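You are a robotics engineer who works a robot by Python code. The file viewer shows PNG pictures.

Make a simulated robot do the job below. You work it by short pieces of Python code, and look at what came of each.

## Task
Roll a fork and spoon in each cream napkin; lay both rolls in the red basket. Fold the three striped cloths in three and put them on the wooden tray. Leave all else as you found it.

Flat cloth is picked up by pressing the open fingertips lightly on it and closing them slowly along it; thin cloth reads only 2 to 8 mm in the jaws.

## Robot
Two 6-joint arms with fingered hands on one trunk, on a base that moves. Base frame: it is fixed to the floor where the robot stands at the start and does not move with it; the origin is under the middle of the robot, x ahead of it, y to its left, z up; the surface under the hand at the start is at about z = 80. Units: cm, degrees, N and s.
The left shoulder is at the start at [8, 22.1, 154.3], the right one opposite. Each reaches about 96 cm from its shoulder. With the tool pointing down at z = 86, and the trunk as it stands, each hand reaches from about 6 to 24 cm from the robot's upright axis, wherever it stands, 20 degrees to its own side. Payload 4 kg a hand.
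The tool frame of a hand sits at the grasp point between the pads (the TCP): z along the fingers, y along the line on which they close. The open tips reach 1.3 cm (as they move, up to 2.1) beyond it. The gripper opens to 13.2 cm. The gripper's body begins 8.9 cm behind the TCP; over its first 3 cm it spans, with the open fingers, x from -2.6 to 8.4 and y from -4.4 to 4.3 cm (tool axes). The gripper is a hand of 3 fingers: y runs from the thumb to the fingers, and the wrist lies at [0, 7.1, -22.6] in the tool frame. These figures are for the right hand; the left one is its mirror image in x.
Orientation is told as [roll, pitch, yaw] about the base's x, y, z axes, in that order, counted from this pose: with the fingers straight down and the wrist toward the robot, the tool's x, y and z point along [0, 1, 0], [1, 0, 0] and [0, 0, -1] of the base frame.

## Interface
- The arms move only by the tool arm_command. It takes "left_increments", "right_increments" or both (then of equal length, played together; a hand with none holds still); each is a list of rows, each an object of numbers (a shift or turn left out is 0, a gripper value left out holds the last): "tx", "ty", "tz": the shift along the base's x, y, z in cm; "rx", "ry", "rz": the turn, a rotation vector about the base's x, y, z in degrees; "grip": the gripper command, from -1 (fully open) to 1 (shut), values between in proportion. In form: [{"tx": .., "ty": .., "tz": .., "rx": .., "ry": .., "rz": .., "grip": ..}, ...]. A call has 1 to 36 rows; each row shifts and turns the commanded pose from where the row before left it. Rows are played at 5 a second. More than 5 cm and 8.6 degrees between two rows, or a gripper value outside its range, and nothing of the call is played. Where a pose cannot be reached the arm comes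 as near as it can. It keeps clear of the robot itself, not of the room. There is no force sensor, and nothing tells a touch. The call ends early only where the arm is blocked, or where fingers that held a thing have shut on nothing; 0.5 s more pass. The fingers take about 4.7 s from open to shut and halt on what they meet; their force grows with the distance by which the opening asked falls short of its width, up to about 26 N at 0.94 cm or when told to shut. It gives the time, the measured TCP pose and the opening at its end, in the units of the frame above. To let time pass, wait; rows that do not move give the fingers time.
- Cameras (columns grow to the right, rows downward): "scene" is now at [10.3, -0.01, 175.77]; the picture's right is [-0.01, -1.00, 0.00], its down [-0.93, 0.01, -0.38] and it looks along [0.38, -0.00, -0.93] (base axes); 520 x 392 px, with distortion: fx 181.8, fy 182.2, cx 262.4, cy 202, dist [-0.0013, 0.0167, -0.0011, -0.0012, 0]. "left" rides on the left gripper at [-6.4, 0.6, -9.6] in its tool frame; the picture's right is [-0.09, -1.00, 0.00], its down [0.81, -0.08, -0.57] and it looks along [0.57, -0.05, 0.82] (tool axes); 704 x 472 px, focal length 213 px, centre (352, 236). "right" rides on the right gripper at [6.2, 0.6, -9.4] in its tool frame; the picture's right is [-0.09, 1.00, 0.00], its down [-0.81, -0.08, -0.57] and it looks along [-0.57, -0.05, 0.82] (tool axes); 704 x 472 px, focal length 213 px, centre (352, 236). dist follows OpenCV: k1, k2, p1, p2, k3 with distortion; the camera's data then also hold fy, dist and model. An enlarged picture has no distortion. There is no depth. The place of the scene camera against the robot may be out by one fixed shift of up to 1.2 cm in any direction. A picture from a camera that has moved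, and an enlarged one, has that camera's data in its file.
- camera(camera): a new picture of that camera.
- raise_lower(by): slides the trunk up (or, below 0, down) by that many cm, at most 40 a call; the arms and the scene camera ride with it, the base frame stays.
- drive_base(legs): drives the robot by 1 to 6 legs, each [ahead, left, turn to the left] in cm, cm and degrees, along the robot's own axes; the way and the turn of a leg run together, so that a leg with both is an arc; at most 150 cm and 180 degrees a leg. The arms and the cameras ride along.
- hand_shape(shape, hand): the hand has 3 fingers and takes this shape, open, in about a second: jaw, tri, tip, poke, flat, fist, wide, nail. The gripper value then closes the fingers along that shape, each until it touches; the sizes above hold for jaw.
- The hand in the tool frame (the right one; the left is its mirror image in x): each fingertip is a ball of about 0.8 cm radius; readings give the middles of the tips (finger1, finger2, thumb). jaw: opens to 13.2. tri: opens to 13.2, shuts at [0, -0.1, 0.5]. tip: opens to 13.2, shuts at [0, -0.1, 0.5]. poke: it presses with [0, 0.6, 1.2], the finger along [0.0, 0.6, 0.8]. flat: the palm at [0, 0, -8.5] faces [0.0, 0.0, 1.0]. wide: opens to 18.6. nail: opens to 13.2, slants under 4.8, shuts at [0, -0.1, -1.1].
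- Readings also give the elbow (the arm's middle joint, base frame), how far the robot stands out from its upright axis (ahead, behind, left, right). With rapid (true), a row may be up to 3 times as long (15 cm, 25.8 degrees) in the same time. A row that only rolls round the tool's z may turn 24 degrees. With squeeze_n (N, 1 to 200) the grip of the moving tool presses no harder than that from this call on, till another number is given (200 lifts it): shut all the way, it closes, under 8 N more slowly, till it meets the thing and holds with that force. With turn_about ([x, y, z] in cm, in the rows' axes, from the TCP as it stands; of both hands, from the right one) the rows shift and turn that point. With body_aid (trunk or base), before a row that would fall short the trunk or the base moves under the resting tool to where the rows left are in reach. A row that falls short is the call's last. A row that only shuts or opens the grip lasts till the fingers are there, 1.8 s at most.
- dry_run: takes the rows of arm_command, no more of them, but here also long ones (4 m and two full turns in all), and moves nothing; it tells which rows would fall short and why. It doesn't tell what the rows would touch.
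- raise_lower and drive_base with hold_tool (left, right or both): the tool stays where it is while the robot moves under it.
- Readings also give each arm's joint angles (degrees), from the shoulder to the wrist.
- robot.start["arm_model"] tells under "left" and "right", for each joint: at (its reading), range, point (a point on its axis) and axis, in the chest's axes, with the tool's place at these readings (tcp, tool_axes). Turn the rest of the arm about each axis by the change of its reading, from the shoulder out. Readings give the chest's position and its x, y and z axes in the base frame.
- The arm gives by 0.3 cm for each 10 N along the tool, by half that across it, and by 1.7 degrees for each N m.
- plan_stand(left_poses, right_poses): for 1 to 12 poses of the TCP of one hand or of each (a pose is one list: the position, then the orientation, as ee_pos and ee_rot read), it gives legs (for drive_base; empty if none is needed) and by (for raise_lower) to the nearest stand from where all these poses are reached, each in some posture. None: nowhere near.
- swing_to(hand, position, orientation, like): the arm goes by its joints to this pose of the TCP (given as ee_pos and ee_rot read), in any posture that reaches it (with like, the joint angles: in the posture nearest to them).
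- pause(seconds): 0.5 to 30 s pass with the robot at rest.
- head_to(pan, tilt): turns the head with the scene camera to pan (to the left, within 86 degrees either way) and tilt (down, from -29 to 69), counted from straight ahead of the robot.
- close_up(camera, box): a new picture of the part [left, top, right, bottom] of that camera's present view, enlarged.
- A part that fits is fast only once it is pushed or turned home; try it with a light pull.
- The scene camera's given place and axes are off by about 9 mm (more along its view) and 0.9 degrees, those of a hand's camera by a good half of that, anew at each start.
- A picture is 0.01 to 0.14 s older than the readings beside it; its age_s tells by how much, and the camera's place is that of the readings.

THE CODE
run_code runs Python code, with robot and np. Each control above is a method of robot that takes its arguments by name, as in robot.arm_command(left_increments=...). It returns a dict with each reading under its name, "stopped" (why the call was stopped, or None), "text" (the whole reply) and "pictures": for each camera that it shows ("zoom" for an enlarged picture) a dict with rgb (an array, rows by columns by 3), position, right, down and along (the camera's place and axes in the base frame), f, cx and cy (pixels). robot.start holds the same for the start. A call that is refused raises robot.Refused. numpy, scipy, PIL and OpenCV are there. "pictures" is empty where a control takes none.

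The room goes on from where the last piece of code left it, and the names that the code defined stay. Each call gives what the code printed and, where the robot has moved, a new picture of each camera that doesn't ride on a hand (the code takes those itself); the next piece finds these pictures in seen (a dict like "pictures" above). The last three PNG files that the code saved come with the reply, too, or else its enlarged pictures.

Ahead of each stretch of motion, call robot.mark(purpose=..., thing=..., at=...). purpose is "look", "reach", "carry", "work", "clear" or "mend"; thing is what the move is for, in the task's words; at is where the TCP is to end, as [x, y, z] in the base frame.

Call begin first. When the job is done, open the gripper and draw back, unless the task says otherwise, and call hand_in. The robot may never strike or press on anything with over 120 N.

Request:
begin()

```text
The code runs in /workdir/runs/start0.
t: 0.0
left_ee_pos: [62.17, 27.85, 95.34]
left_ee_rot: [0.0, 0.1, -0.1]
left_gripper_width: 13.18
left_shape: jaw
left_fingertips: [[-1.2, 7.4, 0.5], [1.17, 7.47, 0.51], [-0.01, -7.57, 0.45]]
left_joint angles: [5.4, 44.0, 0.0, 32.3, -3.9, -116.0, -5.9]
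left_elbow: [36.7, 24.8, 129.9]
right_ee_pos: [57.97, -16.26, 91.15]
right_ee_rot: [0.1, 0.1, 0.0]
right_gripper_width: 13.18
right_shape: jaw
right_fingertips: [[1.16, 7.45, 0.5], [-1.21, 7.34, 0.49], [0.0, -7.52, 0.34]]
right_joint angles: [-5.8, 35.1, 0.0, 41.1, 4.2, -115.9, 6.2]
right_elbow: [32.5, -19.6, 125.8]
trunk travel left (down, up): [-79.5, 4.5]
robot x, y, heading: [0.07, -0.06, -0.2]
stands out: [75.0, 29.0, 32.0, 30.0]
chest position: [0.55, 0.05, 154.27]
chest axes: [[1.0, 0.0, -0.0036], [0.0, 1.0, -0.0003], [0.0036, 0.0003, 1.0]]
head pan, tilt: [-0.6, 67.7]
at 0 s; pictures: scene
```

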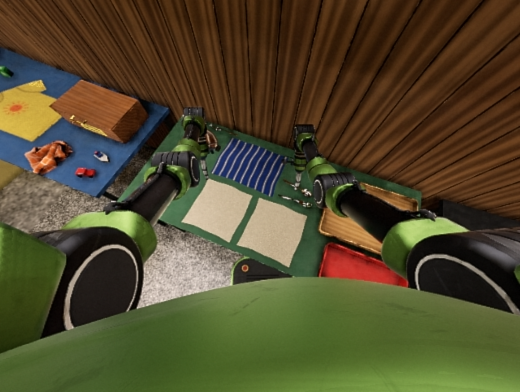

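```python
print(robot.start.keys())
for k,v in robot.start.items():
    if k not in ('pictures',): print(k, v)
p=robot.start['pictures']['scene']
print({k:v for k,v in p.items() if k!='rgb'})
from PIL import Image
import cv2
r=robot.close_up(camera='scene', box=[130,90,440,324])
z=r['pictures']['zoom']; print({k:v for k,v in z.items() if k!='rgb'}, z['rgb'].shape)
Image.fromarray(z['rgb']).save('a.png')
l=robot.camera(camera='left')['pictures']['left']; Image.fromarray(l['rgb']).save('l.png')
rr=robot.camera(camera='right')['pictures']['right']; Image.fromarray(rr['rgb']).save('r.png')
print({k:v for k,v in l.items() if k!='rgb'})
```

```text
dict_keys(['stopped', 'text', 't', 'left_ee_pos', 'left_ee_rot', 'left_gripper_width', 'left_shape', 'left_fingertips', 'left_joint angles', 'left_elbow', 'right_ee_pos', 'right_ee_rot', 'right_gripper_width', 'right_shape', 'right_fingertips', 'right_joint angles', 'right_elbow', 'trunk travel left (down, up)', 'robot x, y, heading', 'stands out', 'chest position', 'chest axes', 'head pan, tilt', 'pictures', 'arm_model'])
stopped None
text t: 0.0
left_ee_pos: [62.17, 27.85, 95.34]
left_ee_rot: [0.0, 0.1, -0.1]
left_gripper_width: 13.18
left_shape: jaw
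left_fingertips: [[-1.2, 7.4, 0.5], [1.17, 7.47, 0.51], [-0.01, -7.57, 0.45]]
left_joint angles: [5.4, 44.0, 0.0, 32.3, -3.9, -116.0, -5.9]
left_elbow: [36.7, 24.8, 129.9]
right_ee_pos: [57.97, -16.26, 91.15]
right_ee_rot: [0.1, 0.1, 0.0]
right_gripper_width: 13.18
right_shape: jaw
right_fingertips: [[1.16, 7.45, 0.5], [-1.21, 7.34, 0.49], [0.0, -7.52, 0.34]]
right_joint angles: [-5.8, 35.1, 0.0, 41.1, 4.2, -115.9, 6.2]
right_elbow: [32.5, -19.6, 125.8]
trunk travel left (down, up): [-79.5, 4.5]
robot x, y, heading: [0.07, -0.06, -0.2]
stands out: [75.0, 29.0, 32.0, 30.0]
chest position: [0.55, 0.05, 154.27]
chest axes: [[1.0, 0.0, -0.0036], [0.0, 1.0, -0.0003], [0.0036, 0.0003, 1.0]]
head pan, tilt: [-0.6, 67.7]
t 0.0
left_ee_pos [62.17, 27.85, 95.34]
left_ee_rot [0.0, 0.1, -0.1]
left_gripper_width 13.18
left_shape jaw
left_fingertips [[-1.2, 7.4, 0.5], [1.17, 7.47, 0.51], [-0.01, -7.57, 0.45]]
left_joint angles [5.4, 44.0, 0.0, 32.3, -3.9, -116.0, -5.9]
left_elbow [36.7, 24.8, 129.9]
right_ee_pos [57.97, -16.26, 91.15]
right_ee_rot [0.1, 0.1, 0.0]
right_gripper_width 13.18
right_shape jaw
right_fingertips [[1.16, 7.45, 0.5], [-1.21, 7.34, 0.49], [0.0, -7.52, 0.34]]
right_joint angles [-5.8, 35.1, 0.0, 41.1, 4.2, -115.9, 6.2]
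right_elbow [32.5, -19.6, 125.8]
trunk travel left (down, up) [-79.5, 4.5]
robot x, y, heading [0.07, -0.06, -0.2]
stands out [75.0, 29.0, 32.0, 30.0]
chest position [0.55, 0.05, 154.27]
chest axes [[1.0, 0.0, -0.0036], [0.0, 1.0, -0.0003], [0.0036, 0.0003, 1.0]]
head pan, tilt [-0.6, 67.7]
arm_model {'left': {'at': [5.37, 44.0, 0.0, 32.32, -3.9, -116.0, -5.9], 'range': [[-107.0, 107.0], [-66.0, 124.0], [0.0, 0.0], [2.0, 147.0], [-164.0, 164.0], [-115.0, 115.0], [-172.0, 172.0]], 'point': [[7.41, 22.03, 10.41], [7.45, 22.03, 0.05], [15.25, 22.77, -8.02], [36.18, 24.74, -24.19], [45.9, 25.65, -30.43], [68.42, 27.77, -35.85], [63.95, 27.78, -41.24]], 'axis': [[-0.0036, -0.0003, 1.0], [0.0937, -0.9956, 0.0], [0.0, 0.0, 0.0], [0.0937, -0.9956, 0.0], [-0.9682, -0.0911, 0.2331], [0.0777, -0.9948, -0.0662], [0.6383, -0.0014, 0.7698]], 'slides': [False, False, False, False, False, False, False], 'tcp': [61.48, 27.79, -58.45], 'tool_axes': [[0.0015, 1.0, 0.0005], [1.0, -0.0015, 0.0059], [0.0059, 0.0005, -1.0]]}, 'right': {'at': [-5.77, 35.1, 0.0, 41.1, 4.23, -115.9, 6.18], 'range': [[-107.0, 107.0], [-66.0, 124.0], [0.0, 0.0], [2.0, 147.0], [-164.0, 164.0], [-115.0, 115.0], [-172.0, 172.0]], 'point': [[7.41, -22.14, 10.4], [7.45, -22.13, 0.03], [13.91, -21.48, -9.15], [32.09, -19.64, -28.38], [41.78, -18.66, -34.64], [64.27, -16.39, -40.11], [59.8, -16.37, -45.49]], 'axis': [[0.0036, 0.0003, -1.0], [0.1006, -0.9949, 0.0], [0.0, 0.0, 0.0], [0.1006, -0.9949, 0.0], [0.967, 0.0978, -0.2351], [0.0831, -0.994, -0.0717], [-0.639, 0.0021, -0.7692]], 'slides': [False, False, False, False, False, False, False], 'tcp': [57.32, -16.32, -62.7], 'tool_axes': [[-0.0003, 1.0, 0.003], [1.0, 0.0003, 0.005], [0.005, 0.003, -1.0]]}}
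{'position': array([ 1.0300e+01, -1.0000e-02,  1.7577e+02]), 'right': array([-1.100e-02, -9.999e-01,  4.000e-04]), 'down': array([-0.9265,  0.01  , -0.3762]), 'along': array([ 0.3762, -0.0045, -0.9265]), 'f': 181.8, 'cx': 262.4, 'cy': 202.0, 'fy': 182.2, 'dist': array([-0.0013,  0.0167, -0.0011, -0.0012,  0.    ]), 'model': 'radial', 'age_s': 0.041}
{'position': array([ 1.0300e+01, -1.0000e-02,  1.7577e+02]), 'right': array([-1.100e-02, -9.999e-01,  4.000e-04]), 'down': array([-0.9265,  0.01  , -0.3762]), 'along': array([ 0.3762, -0.0045, -0.9265]), 'f': 305.6, 'cx': 222.7, 'cy': 187.0, 'age_s': 0.041} (392, 520, 3)
{'position': array([ 62.67,  21.47, 105.  ]), 'right': array([-9.958e-01, -9.100e-02,  1.000e-04]), 'down': array([-0.0744,  0.8151,  0.5744]), 'along': array([-0.0524,  0.572 , -0.8186]), 'f': 212.6, 'cx': 352.0, 'cy': 236.0, 'age_s': 0.029}
at 0 s; pictures: a.png, l.png, r.png
```

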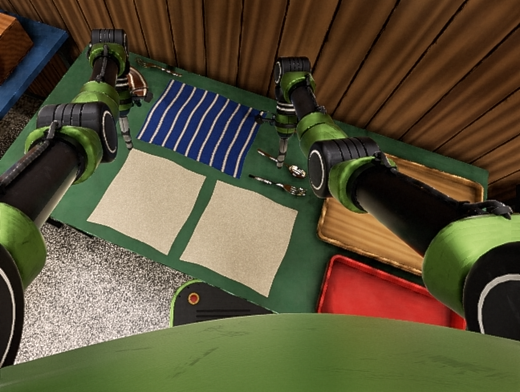

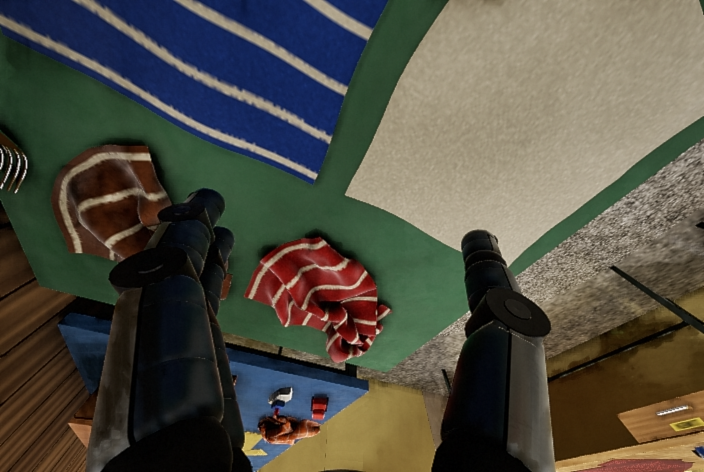

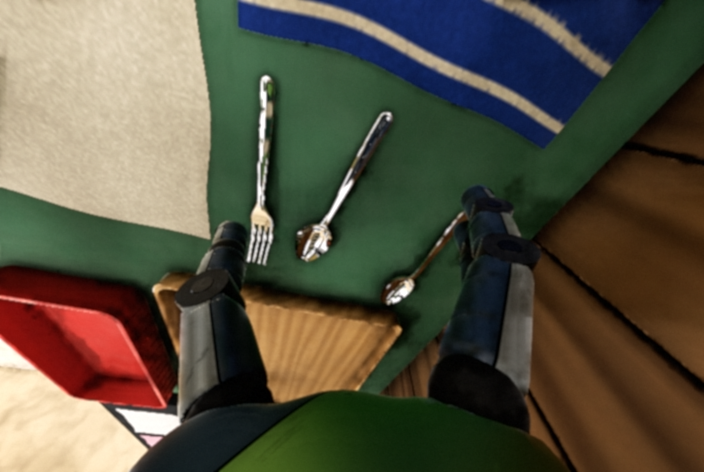

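```python
from scipy.spatial.transform import Rotation as Rot
def proj(p,P):
    P=np.asarray(P,float); d=P-p['position']
    x=d@p['right']; y=d@p['down']; z=d@p['along']
    z=np.where(z>1e-3,z,np.nan)
    x=x/z;y=y/z
    if 'dist' in p and p['dist'] is not None:
        k1,k2,p1,p2,k3=p['dist']; r2=x*x+y*y; s=1+k1*r2+k2*r2*r2+k3*r2**3
        x,y=x*s+2*p1*x*y+p2*(r2+2*x*x), y*s+p1*(r2+2*y*y)+2*p2*x*y
    return np.stack([p['cx']+p['f']*x,p['cy']+p.get('fy',p['f'])*y],-1)
def ray(p,u,v):
    x=(u-p['cx'])/p['f']; y=(v-p['cy'])/p.get('fy',p['f'])
    if 'dist' in p and p['dist'] is not None:
        x,y=cv2.undistortPoints(np.array([[[x,y]]],float),np.eye(3),np.array(p['dist'],float))[0,0]
    d=x*p['right']+y*p['down']+p['along']; return d/np.linalg.norm(d)
def hit(p,u,v,z=80):
    d=ray(p,u,v); return p['position']+d*(z-p['position'][2])/d[2]
def tri(obs):
    A=np.zeros((3,3));b=np.zeros(3)
    for p,u,v in obs:
        d=ray(p,u,v);M=np.eye(3)-np.outer(d,d);A+=M;b+=M@p['position']
    X=np.linalg.solve(A,b)
    return X,[float(np.linalg.norm(np.cross(X-p['position'],ray(p,u,v)))) for p,u,v in obs]
def ortho(p,xr,yr,z=80,s=10,grid=5):
    xs=np.arange(xr[1],xr[0],-1/s); ys=np.arange(yr[1],yr[0],-1/s)
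    Y,X=np.meshgrid(ys,xs); uv=proj(p,np.stack([X,Y,np.full_like(X,z)],-1))
    uv=np.nan_to_num(uv,nan=-10).astype(np.float32)
    im=cv2.remap(p['rgb'],uv[...,0],uv[...,1],cv2.INTER_CUBIC)
    if grid:
        ov=im.copy()
        for x in range(int(np.ceil(xr[0]/grid)*grid),int(xr[1])+1,grid):
            r=int(round((xr[1]-x)*s)); cv2.line(ov,(0,r),(im.shape[1],r),(255,255,255),1)
        for y in range(int(np.ceil(yr[0]/grid)*grid),int(yr[1])+1,grid):
            c=int(round((yr[1]-y)*s)); cv2.line(ov,(c,0),(c,im.shape[0]),(255,255,255),1)
        im=cv2.addWeighted(ov,0.25,im,0.75,0)
        for x in range(int(np.ceil(xr[0]/grid)*grid),int(xr[1])+1,grid):
            r=int(round((xr[1]-x)*s)); cv2.putText(im,str(x),(2,r-2),cv2.FONT_HERSHEY_SIMPLEX,0.4,(255,255,0),1)
        for y in range(int(np.ceil(yr[0]/grid)*grid),int(yr[1])+1,grid):
            c=int(round((yr[1]-y)*s)); cv2.putText(im,str(y),(c+2,12),cv2.FONT_HERSHEY_SIMPLEX,0.4,(255,255,0),1)
    return im
def save(im,n): Image.fromarray(im).save(n)
S0=z; L0=l; R0=rr
save(ortho(z,(0,90),(-75,60),s=8),'a.png')
save(ortho(l,(30,90),(5,65),s=14),'l.png')
save(ortho(rr,(20,80),(-55,5),s=14),'r.png')
```

```text
at 0 s; pictures: a.png, l.png, r.png
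```

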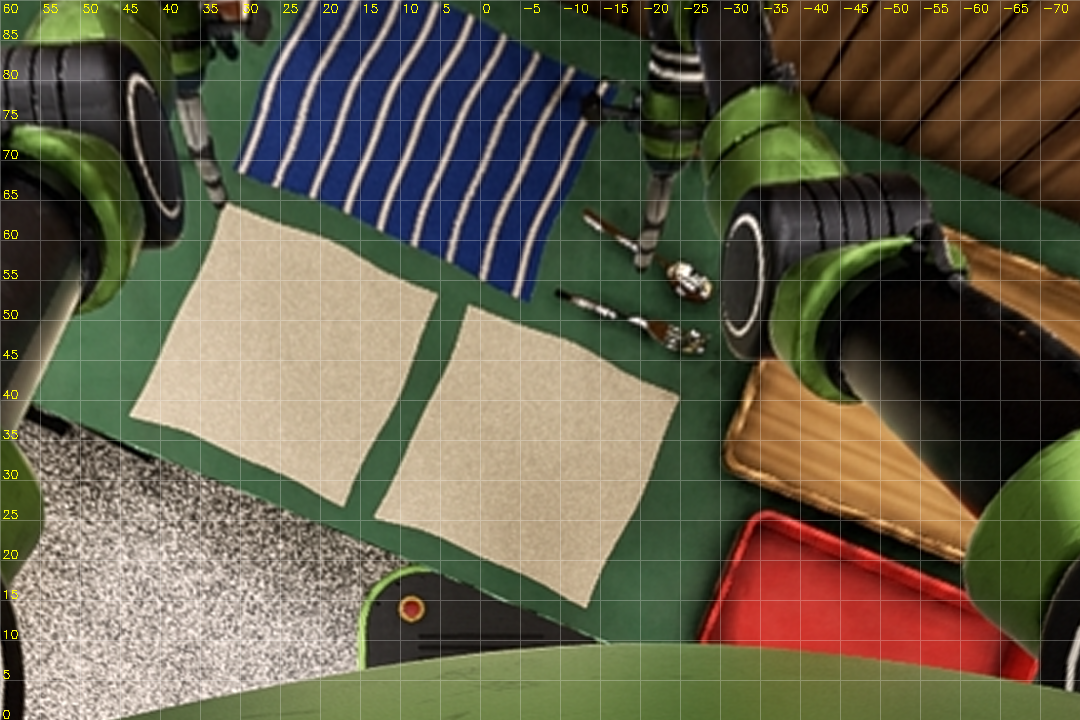

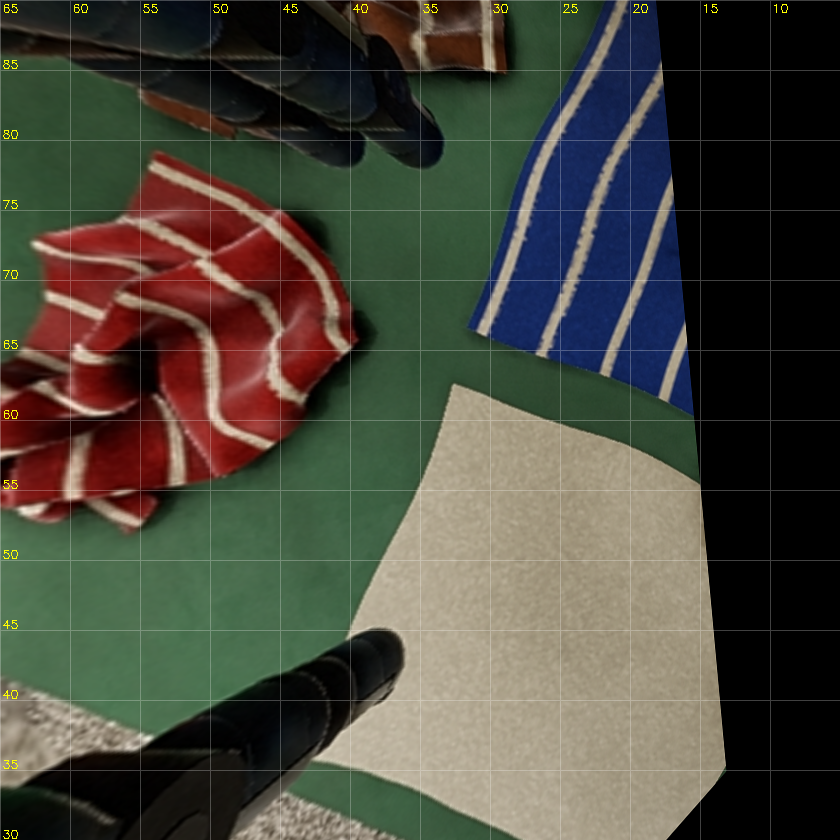

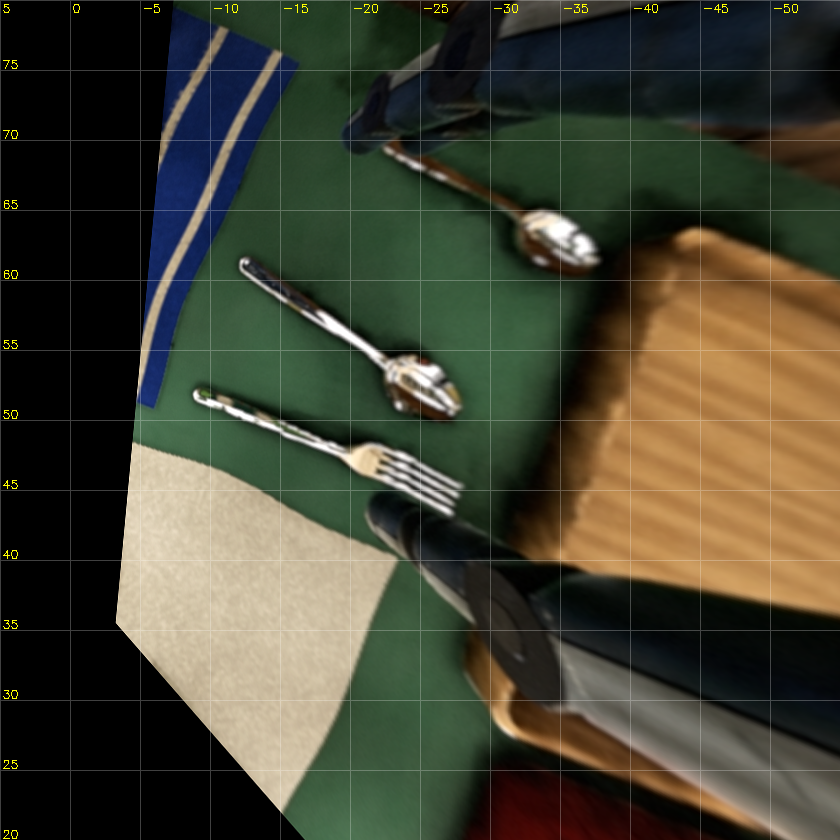

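```python
import time
def zoom(box,cam='scene'):
    return robot.close_up(camera=cam, box=[int(b) for b in box])['pictures']['zoom']
Z1=zoom([170,105,290,195]); Z2=zoom([265,140,385,230]); Z3=zoom([310,175,460,290])
save(cv2.resize(Z1['rgb'],None,fx=1.8,fy=1.8,interpolation=cv2.INTER_CUBIC),'a.png')
save(cv2.resize(Z2['rgb'],None,fx=1.8,fy=1.8,interpolation=cv2.INTER_CUBIC),'b.png')
save(cv2.resize(Z3['rgb'],None,fx=1.8,fy=1.8,interpolation=cv2.INTER_CUBIC),'c.png')
print([m for m in dir(robot) if not m.startswith('_')])
```

```text
['Refused', 'start']
at 0 s; pictures: a.png, b.png, c.png
```

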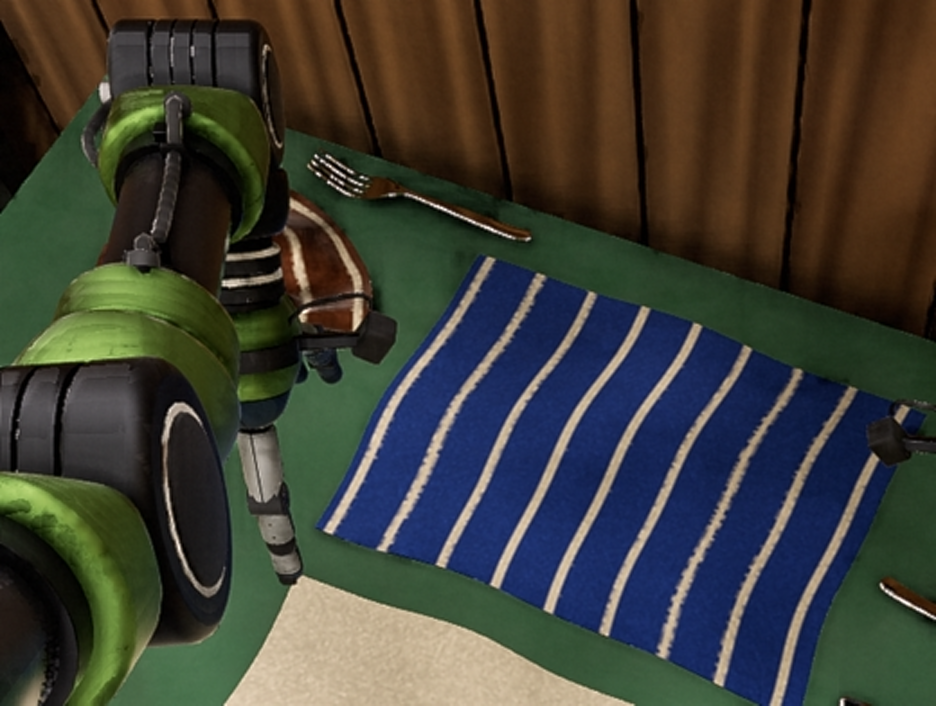

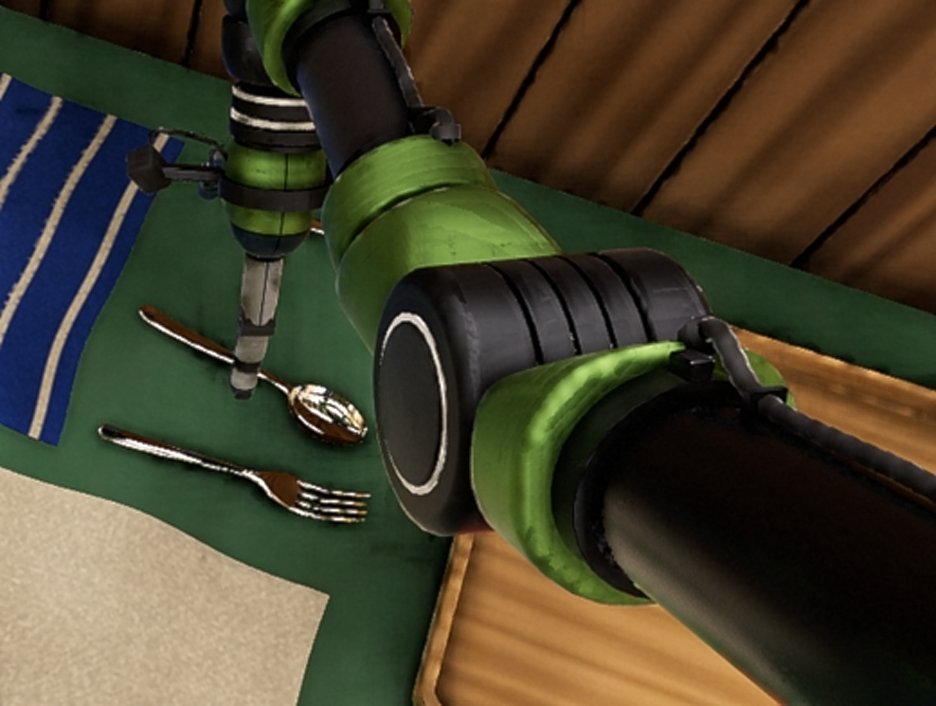

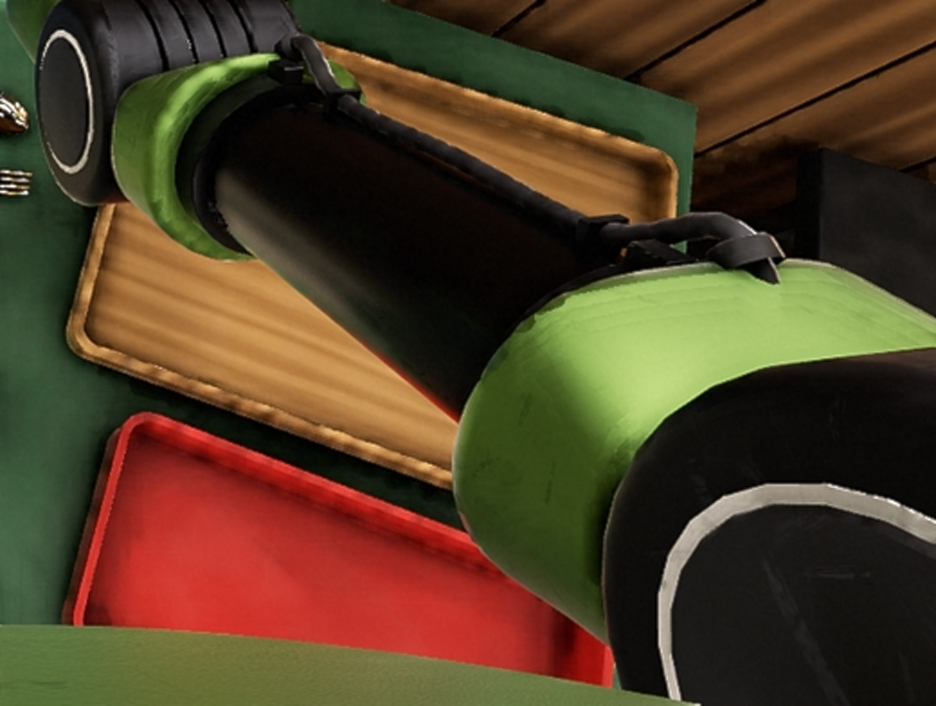

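```python
AM=robot.start['arm_model']
R_base=np.array([[0,1,0],[1,0,0],[0,0,-1]],float).T   # columns tool x,y,z
def rpy2R(r): return Rot.from_euler('xyz',r,degrees=True).as_matrix()@R_base
def R2rpy(R): return Rot.from_matrix(R@R_base.T).as_euler('xyz',degrees=True)
def rv(v): return Rot.from_rotvec(np.radians(v)).as_matrix()
def _rod(a,t):
    K=np.array([[0,-a[2],a[1]],[a[2],0,-a[0]],[-a[1],a[0],0]]); return np.eye(3)+np.sin(t)*K+(1-np.cos(t))*K@K
JI=[0,1,3,4,5,6]
MOD={}
for h in AM:
    m=AM[h]; ax=np.array(m['axis'],float); n=np.linalg.norm(ax,axis=1); n[n==0]=1
    T=np.array(m['tool_axes'],float).T; U,_,Vt=np.linalg.svd(T)
    MOD[h]=dict(at=np.array(m['at']),ax=ax/n[:,None],pt=np.array(m['point'],float),tcp=np.array(m['tcp']),T=U@Vt,rng=np.array(m['range']))
def fk_c(h,q):
    m=MOD[h]; R=np.eye(3); t=np.zeros(3); pts=[];axs=[]
    for j in JI:
        a=m['ax'][j]; p=m['pt'][j]
        pts.append(R@p+t); axs.append(R@a)
        Rj=_rod(a,np.radians(q[j]-m['at'][j])); t=t+R@(p-Rj@p); R=R@Rj
    return R@m['tcp']+t, R@m['T'], np.array(pts), np.array(axs)
def ik_c(h,p,R,q0,it=60,lim=True):
    m=MOD[h]; q=np.array(q0,float)
    for i in range(it):
        pp,RR,pts,axs=fk_c(h,q)
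        e=np.r_[p-pp, 20*Rot.from_matrix(R@RR.T).as_rotvec()]
        if np.linalg.norm(e)<0.02: break
        J=np.vstack([np.cross(axs,pp-pts).T,20*axs.T])
        dq=J.T@np.linalg.solve(J@J.T+1.0*np.eye(6),e)
        dq=np.degrees(dq); s=np.abs(dq).max(); 
        if s>20: dq*=20/s
        q[JI]+=dq
        if lim: q=np.clip(q,m['rng'][:,0],m['rng'][:,1])
    return q,np.linalg.norm(e)
ST=robot.start
def chest(st=None):
    st=st or ST
    return np.array(st['chest position']),np.array(st['chest axes']).T
def fk(h,q,ch=None):
    c,A=ch or chest(); p,R,pts,_=fk_c(h,q); return c+A@p,A@R,pts@A.T+c
def ik(h,p,R,q0,ch=None,**k):
    c,A=ch or chest(); return ik_c(h,A.T@(np.array(p)-c),A.T@R,q0,**k)
for h in AM:
    p,R,pts=fk(h,ST[h+'_joint angles']); print(p,R2rpy(R),pts[2],pts[4])
# triangulate
def zp(p,u,v,s=1.8): return (p,(u+.5)/s-.5,(v+.5)/s-.5)
print(tri([zp(Z1,316,527),(L0,316,183)]))
print(tri([zp(Z1,300,576),(L0,345,194)]))
print(tri([zp(Z2,329,595),(R0,209,237)]))
print(tri([zp(Z2,58,445),(R0,238,28)]))
print(tri([zp(Z2,184,141),(R0,544,148)]))
print(tri([zp(Z2,99,430),(R0,266,76)]))
```

```text
[61.80462818 27.84951559 95.58148802] [ 0.00949917 -0.11187221 -0.05595154] [ 36.64149856  24.79774125 129.94233   ] [ 68.83383883  27.84071448 118.15406895]
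[ 57.64239445 -16.27828321  91.36815124] [ 0.11289441 -0.08312201  0.03869362] [ 32.53652574 -19.58566511 125.780368  ] [ 64.67259417 -16.32235846 113.93354732]
(array([65.34294545, 29.03718081, 85.76235993]), [0.11046418739746186, 0.11046418739745192])
(array([62.50985073, 30.64338208, 83.69388558]), [0.2689088937841059, 0.2689088937841064])
(array([ 40.16026776, -24.13436621,  79.95068675]), [0.9140789788734407, 0.9140789788734451])
(array([51.47773062, -6.25091604, 81.69439334]), [0.11555694996734389, 0.11555694996735004])
(array([ 89.51942706, -20.62135232,  64.14972198]), [0.8487450396958289, 0.8487450396958278])
(array([52.5356409 , -9.04290545, 82.04287983]), [0.08522466105344381, 0.08522466105343916])
at 0 s; pictures: none, as the robot has not moved
```

```python
def seeds(h):
    s=1 if h=='left' else -1
    out=[]
    for j5,j6,j7 in [(0,-80,0),(0,-40,150),(0,-40,-150),(40,-80,90),(-40,-80,-90),(40,-80,-90),(-40,-80,90)]:
        out.append([0,20,0,60,j5,j6,j7])
    return out
def best(h,p,R,ch):
    b=None
    for s in seeds(h):
        q,e=ik(h,p,R,s,ch,it=40)
        if e<0.1:
            rg=MOD[h]['rng']; mg=np.min(np.minimum(q-rg[:,0],rg[:,1]-q)[JI])
            if b is None or mg>b[1]: b=(q,mg)
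    return b
t0=time.time()
for H in (158,145,130):
  ch=(np.array([0.5,0,H]),np.eye(3))
  print('H',H)
  for yaw in (0,45,90,135,180,-135,-90,-45):
    row=''
    for y in (-40,-20,0,15):
        for x in (25,35,45,55,65,75,85):
            b=best('right',[x,y,81.5],rpy2R([0,0,yaw]),ch)
            row+= ('%3d'%b[1] if b else '  .')
        row+=' |'
    print('%5d'%yaw,row)
print(time.time()-t0)
```

```text
H 158
    0  13 12 17  .  .  .  . |  7  7 14  .  .  .  . | 16 15  .  .  .  .  . | 28  .  .  .  .  .  . |
   45  33 28 30  .  .  .  . | 11 12 18  .  .  .  . |  7 11  .  .  .  .  . | 18  .  .  .  .  .  . |
   90  45 55 53  .  .  .  . | 27 30 34 10  .  .  . | 12 18 22  .  .  .  . | 20  .  .  .  .  .  . |
  135   . 19 33 40  .  .  . | 37 49 62 45  .  .  . | 28 38 47  .  .  .  . | 30 18  .  .  .  .  . |
  180  45 54 44 40  .  .  . | 21  4  0  .  .  .  . | 40 58 52 32  .  .  . | 31 45 14  .  .  .  . |
 -135  31 40 49 10  .  .  . | 35 48 62 46  .  .  . | 12  5 24 34  .  .  . | 36 13  .  .  .  .  . |
  -90  13 19 28  .  .  .  . | 34 35 38 21  .  .  . | 49 60 52  .  .  .  . | 42 51 15  .  .  .  . |
  -45   6  9 10  .  .  .  . | 15 15 19  .  .  .  . | 37 32 34  .  .  .  . | 49 34  .  .  .  .  . |
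H 145
    0   .  .  .  2  .  .  . |  .  .  .  .  .  .  . |  .  .  .  8  .  .  . |  5  4 11  .  .  .  . |
   45  16  9  8 13  .  .  . |  .  .  .  1  .  .  . |  .  .  .  8  .  .  . |  .  .  .  .  .  .  . |
   90  33 38 35 36 29  .  . | 10 12 15 20 31  .  . |  .  .  4 15  .  .  . |  .  . 11  .  .  .  . |
  135   . 10 20 27 35  .  . | 28 36 44 47 54  .  . | 11 20 28 36 23  .  . |  7 16 26  .  .  .  . |
  180  33 40 29 22 20  .  . | 10  0  .  .  .  .  . | 37 44 35 28 27  .  . | 31 43 51 47  .  .  . |
 -135  14 23 30 38 37  .  . | 26 35 47 48 52  .  . |  5  1 13 21 30  .  . | 22  5  .  3  .  .  . |
  -90   .  .  5 14  .  .  . | 18 18 19 23 34  .  . | 35 42 38 40 20  .  . | 27 41 51 42  .  .  . |
  -45   .  .  .  2  .  .  . |  .  .  .  3  .  .  . | 20 13 12 17  .  .  . | 31 26 26  .  .  .  . |
H 130
    0   .  .  .  .  .  .  . |  .  .  .  .  .  .  . |  .  .  .  .  .  .  . |  .  .  .  .  .  .  . |
   45   .  .  .  .  1  .  . |  .  .  .  .  .  .  . |  .  .  .  .  .  .  . |  .  .  .  .  .  .  . |
   90   8 18 15 17 22  .  . |  .  .  .  2  9  .  . |  .  .  .  .  6  .  . |  .  .  .  .  .  .  . |
  135   .  5 12 18 23 31  . |  2 12 23 26 33 44  . |  .  1  9 17 27  .  . |  .  .  6 17 20  .  . |
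  180   9 17 19 14 12 11  . |  0  .  .  .  .  .  . | 13 21 24 19 16 17  . | 14 22 30 34 33  .  . |
 -135   .  4 11 18 27 29  . |  1 11 24 29 34 43  . |  1  .  7 13 19 28  . | 14  1  .  0  7  .  . |
  -90   .  .  .  .  5  .  . |  .  .  0  4 12 14  . | 11 21 19 20 26  .  . | 18 29 30 33 40  .  . |
  -45   .  .  .  .  .  .  . |  .  .  .  .  .  .  . |  1  .  .  .  5  .  . | 12  8  7 10  .  .  . |
26.700178146362305
at 0 s; pictures: none, as the robot has not moved
```

```python
A=zoom([230,220,410,370],'left'); B=zoom([30,120,250,310],'left'); C=zoom([200,60,460,320],'right')
save(A['rgb'],'a.png'); save(B['rgb'],'b.png'); save(C['rgb'],'c.png')
```

```text
at 0 s; pictures: a.png, b.png, c.png
```

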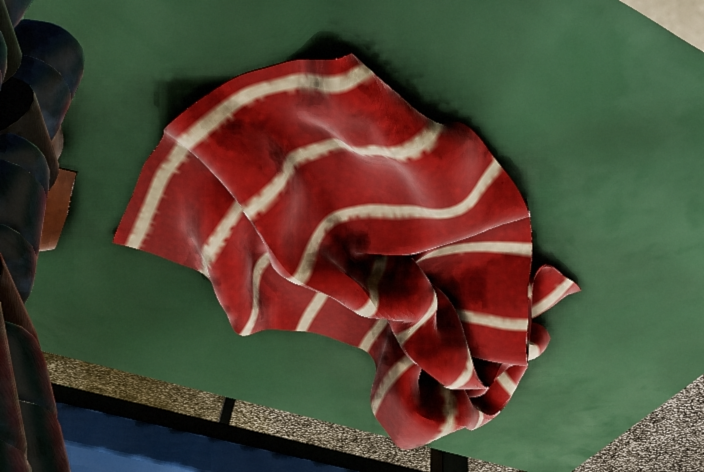

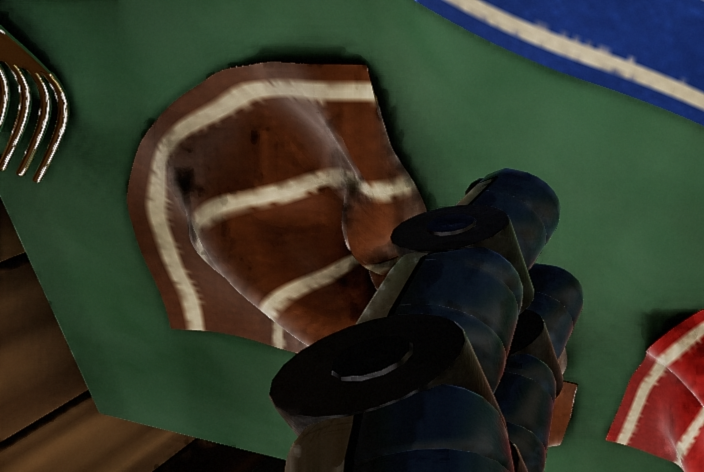

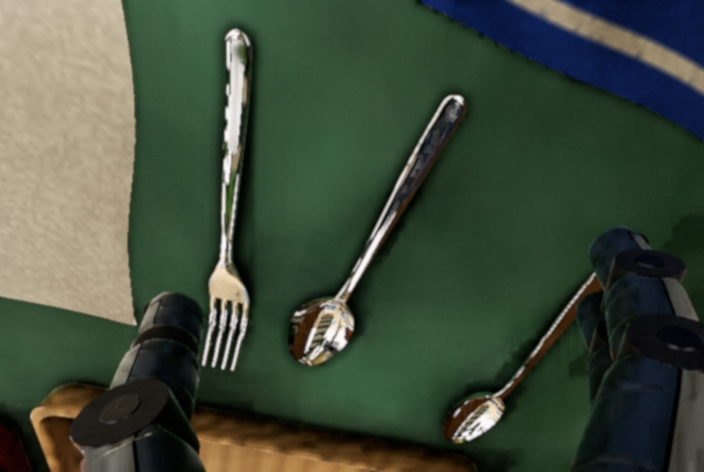

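```python
P0=robot.start['pictures']['scene']
Z4=zoom([95,180,315,300])
save(cv2.resize(Z4['rgb'],None,fx=1.8,fy=1.8,interpolation=cv2.INTER_CUBIC),'a.png')
def hz(p,u,v,z=80,s=1.8): return hit(*zp(p,u,v,s),z=z)
b1=hz(Z1,290,130); b2=hz(Z1,930,336); b3=hz(Z3,696,102); b4=hz(Z3,392,3)
print(b1,b2,b4,b3)
for a,b in ((b1,b2),(b1,b3),(b4,b3)): print(np.degrees(np.arctan2(b[0]-a[0],a[1]-b[1])))
print('fork2',hz(Z1,315,163),hz(Z1,530,237))
```

```text
[109.49812897  36.97667091  80.        ] [ 86.52994836 -18.20767488  80.        ] [ 65.76123464 -66.27066115  80.        ] [ 54.70441484 -92.57359674  80.        ]
-22.597481921904382
-22.92609278217085
-22.800155099830693
fork2 [105.67253238  34.39772359  80.        ] [97.25717539 15.25473819 80.        ]
at 0 s; pictures: a.png
```

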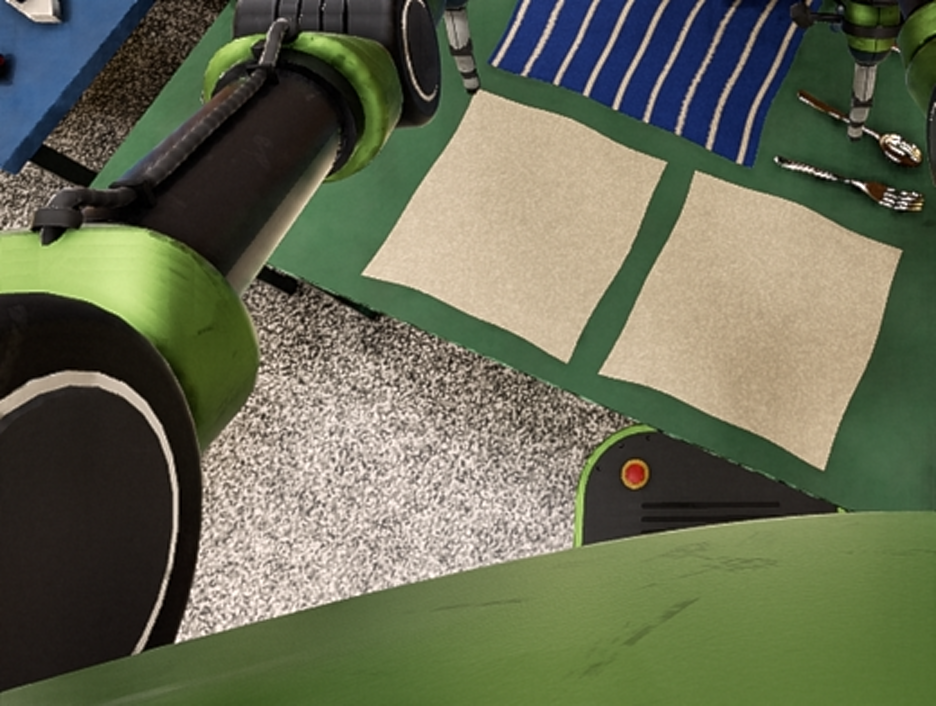

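```python
TH=-22.7; TB=rv([0,0,TH])   # table -> base
def tb(p): return TB@np.asarray(p,float)
def bt(p): return TB.T@np.asarray(p,float)
def picT(p):
    q=dict(p)
    for k in ('position','right','down','along'): q[k]=bt(p[k])
    return q
def Rh(yaw,fwd=0,left=0):
    # fingers tilted toward +u by fwd, toward +v by left ; table frame
    return rv([left,0,0])@rv([0,-fwd,0])@rv([0,0,yaw])@R_base
LOG=[]
def upd(r):
    global ST
    ST={**ST,**{k:v for k,v in r.items() if k!='pictures'}}; LOG.append({k:v for k,v in r.items() if k!='pictures'})
    if r.get('stopped'): print('STOPPED:',r['stopped'])
    return r
def pose(h): return bt(ST[h+'_ee_pos']), TB.T@rpy2R(ST[h+'_ee_rot'])
def chT():
    c,A=chest(); return bt(c),TB.T@A
def show():
    for h in ('left','right'):
        p,R=pose(h); print(h,np.round(p,2),np.round(R2rpy(R),1),'w',ST[h+'_gripper_width'],ST[h+'_shape'],'q',ST[h+'_joint angles'])
    x,y,a=ST['robot x, y, heading']; print('robot',np.round(bt([x,y,0])[:2],2),round(a-TH,2),'H',ST['chest position'][2],'t',ST['t'])
def mark(purpose,thing,at): robot.mark(purpose=purpose,thing=thing,at=[round(float(a),1) for a in tb(at)])
def drive_to(u,v,ang=0,**k):
    x,y,a=ST['robot x, y, heading']; d=tb([u,v,0])-np.array([x,y,0]); th=TH+ang-a
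    d=rv([0,0,-(a+th/2)])@d; t=np.radians(th)/2
    if abs(t)>1e-4: d=d*t/np.sin(t)
    return upd(robot.drive_base(legs=[[float(d[0]),float(d[1]),float(th)]],**k))
RAW=[]
def cam(c):
    p=robot.camera(camera=c)['pictures'][c]; q=picT(p); q['cam']=c; q['st']=dict(ST); RAW.append(q); return q
def zoomT(box,c='scene'):
    q=picT(zoom(box,c)); q['cam']=c; q['st']=dict(ST); return q
for n,P in dict(spoon1=[(61.3,-12.5),(50.7,-27.5)],fork1=[(52,-8.8),(44.3,-27.6)],spoon2=[(70,-21.5),(61,-37.5)],fork2=[(105.7,34.4),(97.3,15.3)]).items():
    print(n,[np.round(bt([*a,80])[:2],1) for a in P])
for p,c in ((S0,'scene'),(L0,'left'),(R0,'right'),(Z1,'scene'),(Z2,'scene'),(Z3,'scene'),(Z4,'scene')):
    q=picT(p); q['cam']=c; q['st']=dict(ST); RAW.append(q)
mark('reach','spoon',[51,-9,91])
r=drive_to(-7,7); show(); print(r['pictures'].keys())
```

```text
spoon1 [array([61.4, 12.1]), array([57.4, -5.8])]
fork1 [array([51.4, 11.9]), array([51.5, -8.4])]
spoon2 [array([72.9,  7.2]), array([ 70.7, -11.1])]
fork2 [array([84.2, 72.5]), array([83.9, 51.7])]
left [54.71 35.45 95.34] [0.  0.2 0.7] w 13.18 jaw q [5.4, 44.0, 0.0, 32.2, -3.9, -116.1, -5.9]
right [51.13 -8.76 91.07] [0.2 0.2 0.8] w 13.18 jaw q [-5.7, 35.2, 0.0, 40.8, 4.2, -115.8, 6.1]
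robot [-6.89  6.5 ] 0.6 H 154.26 t 1.8
dict_keys([])
at 2 s; pictures: scene
```

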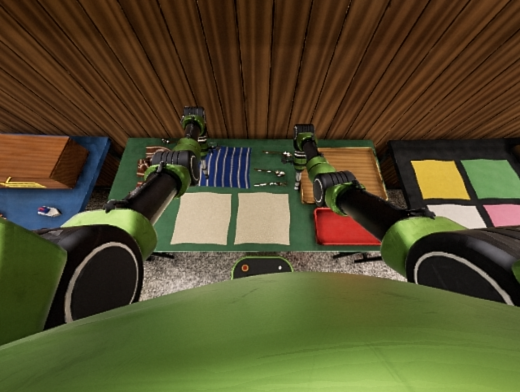

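```python
L1=cam('left'); R1=cam('right'); S1=zoomT([160,135,320,255])
save(L1['rgb'],'l.png'); save(R1['rgb'],'r.png'); save(cv2.resize(S1['rgb'],None,fx=1.8,fy=1.8,interpolation=cv2.INTER_CUBIC),'a.png')
```

```text
at 2 s; pictures: l.png, r.png, a.png
```

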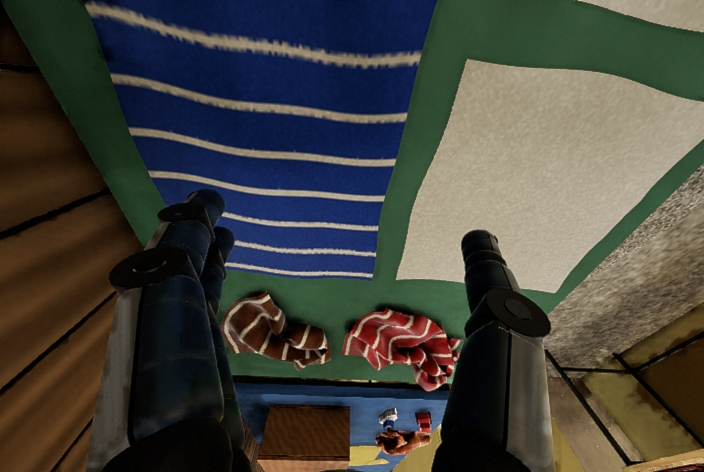

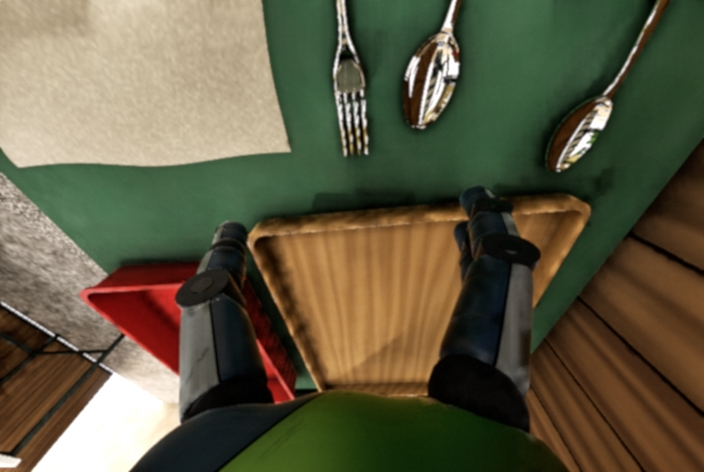

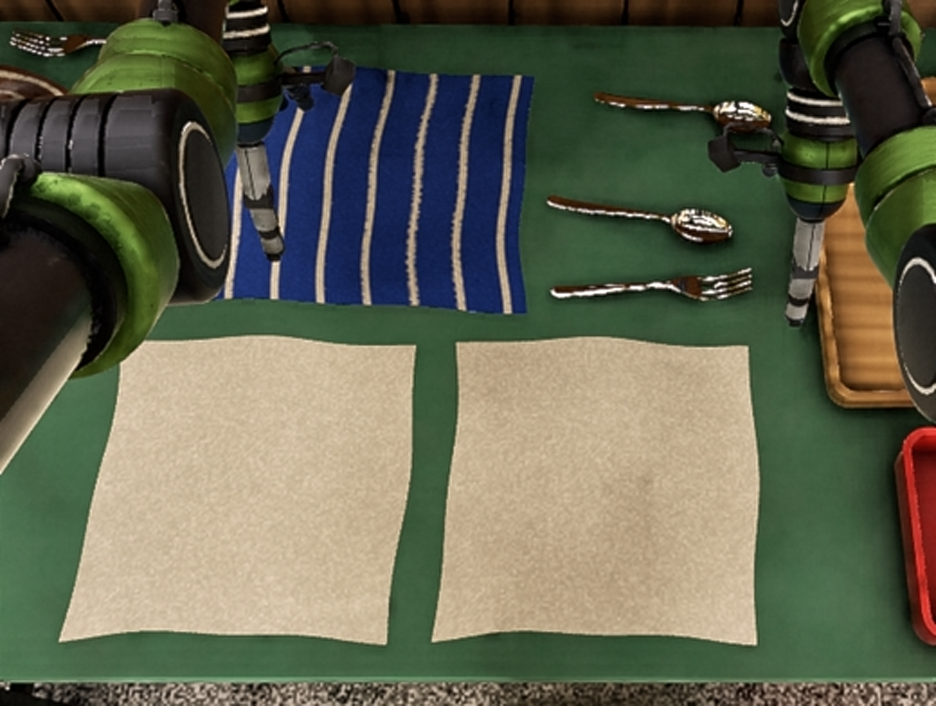

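```python
S0t,L0t,R0t,Z1t,Z2t,Z3t,Z4t=RAW[:7]
print(tri([(L0t,316,183),(L1,373,280)]))
print(tri([(L0t,345,194),(L1,396,279)]))
print(tri([(R0t,209,237),(R1,290,152)]))
print(tri([(R0t,303,261),(R1,420,128)]))
print(tri([(R0t,391,304),(R1,557,171)]))
print(tri([(R0t,256,264),(R1,356,155)]))
print('napR far right',hit(R1,290,152,80.1),hit(R0t,209,237,80.1),hz(S1,748,346,80.1))
print('napL far right',hit(L1,467,59,80.1),hz(S1,416,346,80.1))
print('napL near left',hit(L1,555,293,80.1),hz(S1,59,642,80.1))
print('napR near right',hit(R1,17,167,80.1),hz(S1,757,645,80.1))
```

```text
(array([49.06608536, 54.27314777, 80.80864186]), [0.14871171055927454, 0.14871171055927754])
(array([45.30490509, 54.01234833, 80.50353632]), [0.09844063229238295, 0.0984406322923911])
(array([44.92595173, -7.47171011, 78.1642307 ]), [0.02494412906767252, 0.02494412906767885])
(array([57.24171207, -6.00879252, 80.14772778]), [0.08625879461717689, 0.08625879461717051])
(array([ 71.66225923, -11.19187232,  79.44725076]), [0.27594819362782225, 0.27594819362780126])
(array([51.65397177, -7.67912929, 80.76624583]), [0.15416458090698218, 0.15416458090699356])
napR far right [45.48235227 -7.04786437 80.1       ] [46.06720602 -5.69065315 80.1       ] [47.09888679 -7.84039146 80.1       ]
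napL far right [45.16047743 25.94763902 80.1       ] [47.04065959 24.90994166 80.1       ]
napL near left [16.42252484 55.06501014 80.1       ] [18.197479   54.61096569 80.1       ]
napR near right [19.02424057 -6.3392198  80.1       ] [18.05704082 -7.16087941 80.1       ]
at 2 s; pictures: none, as the robot has not moved
```

```python
def G(w): return float(np.clip(1-w/6.6,-1,1))
def ikT(h,p,R,q0=None,dH=0,**k):
    c,A=chT(); return ik(h,p,R,ST[h+'_joint angles'] if q0 is None else q0,(c+[0,0,dH],A),**k)
def fkT(h,q): return fk(h,q,chT())
def slerp(Ra,Rb,t): return Rot.from_rotvec(t*Rot.from_matrix(Rb@Ra.T).as_rotvec()).as_matrix()@Ra
def ang(Ra,Rb): return np.degrees(Rot.from_matrix(Rb@Ra.T).magnitude())
def jpath(h,p1,R1,seed,n=60,start=None,q0=None,bump=0):
    p0,R0=start or pose(h); q0=np.array(ST[h+'_joint angles'] if q0 is None else q0,float)
    q1,e=ikT(h,p1,R1,seed); assert e<0.1,(e,q1)
    pa,Ra,_=fkT(h,q0); out=[]
    for t in np.linspace(0,1,n):
        p,R,_=fkT(h,q0+(q1-q0)*t)
        out.append((p+(1-t)*(p0-pa)+[0,0,bump*np.sin(np.pi*t)], slerp(R0@Ra.T,np.eye(3),t)@R))
    return out,q1
def lin(*wps,n=20):
    out=[wps[0]]
    for a,b in zip(wps[:-1],wps[1:]):
        for t in np.linspace(0,1,n+1)[1:]: out.append((np.array(a[0],float)*(1-t)+np.array(b[0],float)*t,slerp(a[1],b[1],t)))
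    return [(np.array(p,float),R) for p,R in out]
def smooth(path,k=6):
    n=len(path); P=np.array([p for p,_ in path]); out=[]
    for i in range(n):
        m=min(k,i,n-1-i); idx=range(i-m,i+m+1)
        out.append((P[list(idx)].mean(0),Rot.from_matrix([path[j][1] for j in idx]).mean().as_matrix()))
    return out
def cost(path,v,w):
    return np.r_[0,np.cumsum([max(np.linalg.norm(b[0]-a[0])/v,ang(a[1],b[1])/w,1e-6) for a,b in zip(path[:-1],path[1:])])]
def prof(n,ease=2):
    s=np.array([min(1,(i+1)/(ease+1),(n-i)/(ease+1)) for i in range(n)]); return np.cumsum(s)/s.sum(),s.sum()
def timed(paths,v=3.5,w=7.5,ease=2,nmin=1,sync=False):
    cs={h:cost(p,v,w) for h,p in paths.items()}
    if sync:
        d=np.max([np.diff(c) for c in cs.values()],0); cs={h:np.r_[0,np.cumsum(d)] for h in cs}
    tot=max(c[-1] for c in cs.values()); n=nmin
    while prof(n,ease)[1]<tot: n+=1
    f=prof(n,ease)[0]; out={}
    for h,p in paths.items():
        o=[]
        for x in f:
            k=np.interp(x*cs[h][-1],cs[h],np.arange(len(p))); i=min(int(k),len(p)-2); t=k-i
            o.append((p[i][0]*(1-t)+p[i+1][0]*t,slerp(p[i][1],p[i+1][1],t)))
        out[h]=o
    return out
CMD={}
def cur(h): return CMD.get(h) or pose(h)
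def mkrows(h,seq,grips=None):
    p0,R0=cur(h); rows=[]
    for i,(p,R) in enumerate(seq):
        d=tb(p-p0); r=tb(np.degrees(Rot.from_matrix(R@R0.T).as_rotvec()))
        row=dict(zip(('tx','ty','tz','rx','ry','rz'),[round(float(x),3) for x in (*d,*r)]))
        if grips is not None and grips[i] is not None: row['grip']=round(G(grips[i]),4)
        rows.append(row); p0,R0=p,R
    return rows
def check(seqs,verbose=True):
    ok=True
    for h,seq in seqs.items():
        q=np.array(ST[h+'_joint angles']); worst=0; mg=999; rg=MOD[h]['rng']; jump=0
        for p,R in seq:
            qn,e=ikT(h,p,R,q); jump=max(jump,np.abs(qn-q).max()); q=qn; worst=max(worst,e); mg=min(mg,np.minimum(q-rg[:,0],rg[:,1]-q)[JI].min())
        if verbose: print(h,'n',len(seq),'err %.2f margin %.1f jump %.1f'%(worst,mg,jump),np.round(q),'zmin %.1f'%min(p[2] for p,_ in seq))
        ok&=worst<0.3
    return ok
def play(seqs,grips=None,dry=False,**k):
    grips=grips or {}; n=len(next(iter(seqs.values())))
    gg={h:(None if h not in grips else (list(grips[h]) if np.ndim(grips[h]) or isinstance(grips[h],list) else [grips[h]]*n)) for h in seqs}
    rows={h:mkrows(h,s,gg[h]) for h,s in seqs.items()}
    if dry:
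        r=robot.dry_run(**{h+'_increments':rows[h][:36] for h in rows}); print(r['text']); return r
    for a in range(0,n,36):
        r=upd(robot.arm_command(**{h+'_increments':rows[h][a:a+36] for h in rows},**k))
        if r.get('stopped'):
            print(r['text'][:400]); CMD.clear(); return r
    for h in seqs: CMD[h]=seqs[h][-1]
    for h in seqs:
        p,R=pose(h); print(h,'at',np.round(p,2),'off',np.round(p-CMD[h][0],2),'ang %.1f'%ang(R,CMD[h][1]),'w',ST[h+'_gripper_width'],'t',ST['t'])
    return r
sp1a=np.array([61.4,12.1]); sp1b=np.array([57.3,-6.0])
pr,qr=jpath('right',[59.3,3.5,100],Rh(167),[0,20,0,60,0,-40,-160])
pl,ql=jpath('left',[42,36,108],Rh(-150),[0,20,0,60,0,-40,160])
print(qr,ql)
sq=timed({'right':pr,'left':pl}); check(sq)
for h in sq: print(np.round([p for p,_ in sq[h]][::3],1).tolist())
play(sq,dry=True)
```

```text
Traceback (most recent call last):
  File "code11", line 80, in <module>
    pl,ql=jpath('left',[42,36,108],Rh(-150),[0,20,0,60,0,-40,160])
          ~~~~~^^^^^^^^^^^^^^^^^^^^^^^^^^^^^^^^^^^^^^^^^^^^^^^^^^^
  File "code11", line 10, in jpath
    q1,e=ikT(h,p1,R1,seed); assert e<0.1,(e,q1)
                                   ^^^^^
AssertionError: (np.float64(11.030510370563542), array([  5.02432174,   1.85670398,   0.        , 119.10199323,
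       -15.28388332, -83.71099946, 172.        ]))
at 2 s; pictures: none, as the robot has not moved
```

```python
def sols(h,p,R,dH=0,ch=None):
    out=[]
    for s in seeds(h):
        q,e=(ikT(h,p,R,s,dH=dH) if ch is None else ik(h,p,R,s,ch))
        if e<0.1 and not any(np.abs(q-o).max()<2 for o in out): out.append(q)
    return [np.round(q,1) for q in out]
print(sols('right',[59.3,3.5,100],Rh(167)), sols('right',[59.3,3.5,81],Rh(167),-9))
print(sols('left',[42,36,108],Rh(-150)),sols('left',[42,30,108],Rh(-150)))
```

```text
[array([ -20.9,   27.5,    0. ,   68.7,  -24.1,  -63.6, -140.9])] [array([ -20.9,   31.2,    0. ,   45.6,  -30.4,  -46.3, -130. ])]
[array([ 5.000e+00,  1.000e-01,  0.000e+00,  1.199e+02, -1.540e+01,
       -8.280e+01, -1.589e+02])] [array([  -4.7,   -0. ,    0. ,  120. ,  -21.1,  -85.4, -150.9])]
at 2 s; pictures: none, as the robot has not moved
```

```python
np.set_printoptions(suppress=True,linewidth=160)
SEED=[0,20,0,70,-20,-60,-145]
pr,qr=jpath('right',[59.3,3.5,100],Rh(167),SEED)
pl,ql=jpath('left',[42,33,108],Rh(-150),SEED)
sq=timed({'right':pr,'left':pl}); check(sq)
for h in sq: print(np.round([p for p,_ in sq[h]][::3],1).tolist())
r=play(sq,dry=True)
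```

```text
right n 26 err 0.01 margin 1.3 jump 6.4 [ -21.   27.    0.   69.  -24.  -64. -141.] zmin 91.1
left n 26 err 0.01 margin 1.6 jump 6.3 [   0.   -0.    0.  120.  -18.  -84. -155.] zmin 95.1
[[51.5, -8.3, 91.1], [54.2, -5.0, 91.4], [56.2, -1.5, 92.4], [57.0, 1.4, 93.7], [57.2, 3.6, 94.9], [57.0, 4.7, 96.0], [57.1, 4.9, 97.0], [57.8, 4.4, 98.2], [59.1, 3.6, 99.8]]
[[55.0, 35.2, 95.3], [56.5, 32.9, 95.1], [56.9, 30.6, 95.8], [56.0, 28.7, 97.1], [54.0, 27.6, 98.6], [51.2, 27.5, 100.3], [48.0, 28.5, 102.3], [44.9, 30.3, 104.7], [42.3, 32.7, 107.6]]
every row is in reach
left fingertips at the last pose, as now bent (base frame): [[43.7, 14.7, 107.7], [44.0, 12.3, 107.7], [58.6, 15.3, 107.8]]
right fingertips at the last pose, as now bent (base frame): [[49.1, -16.2, 99.7], [50.5, -14.2, 99.7], [61.9, -23.9, 99.8]]
at 2 s; pictures: scene
```

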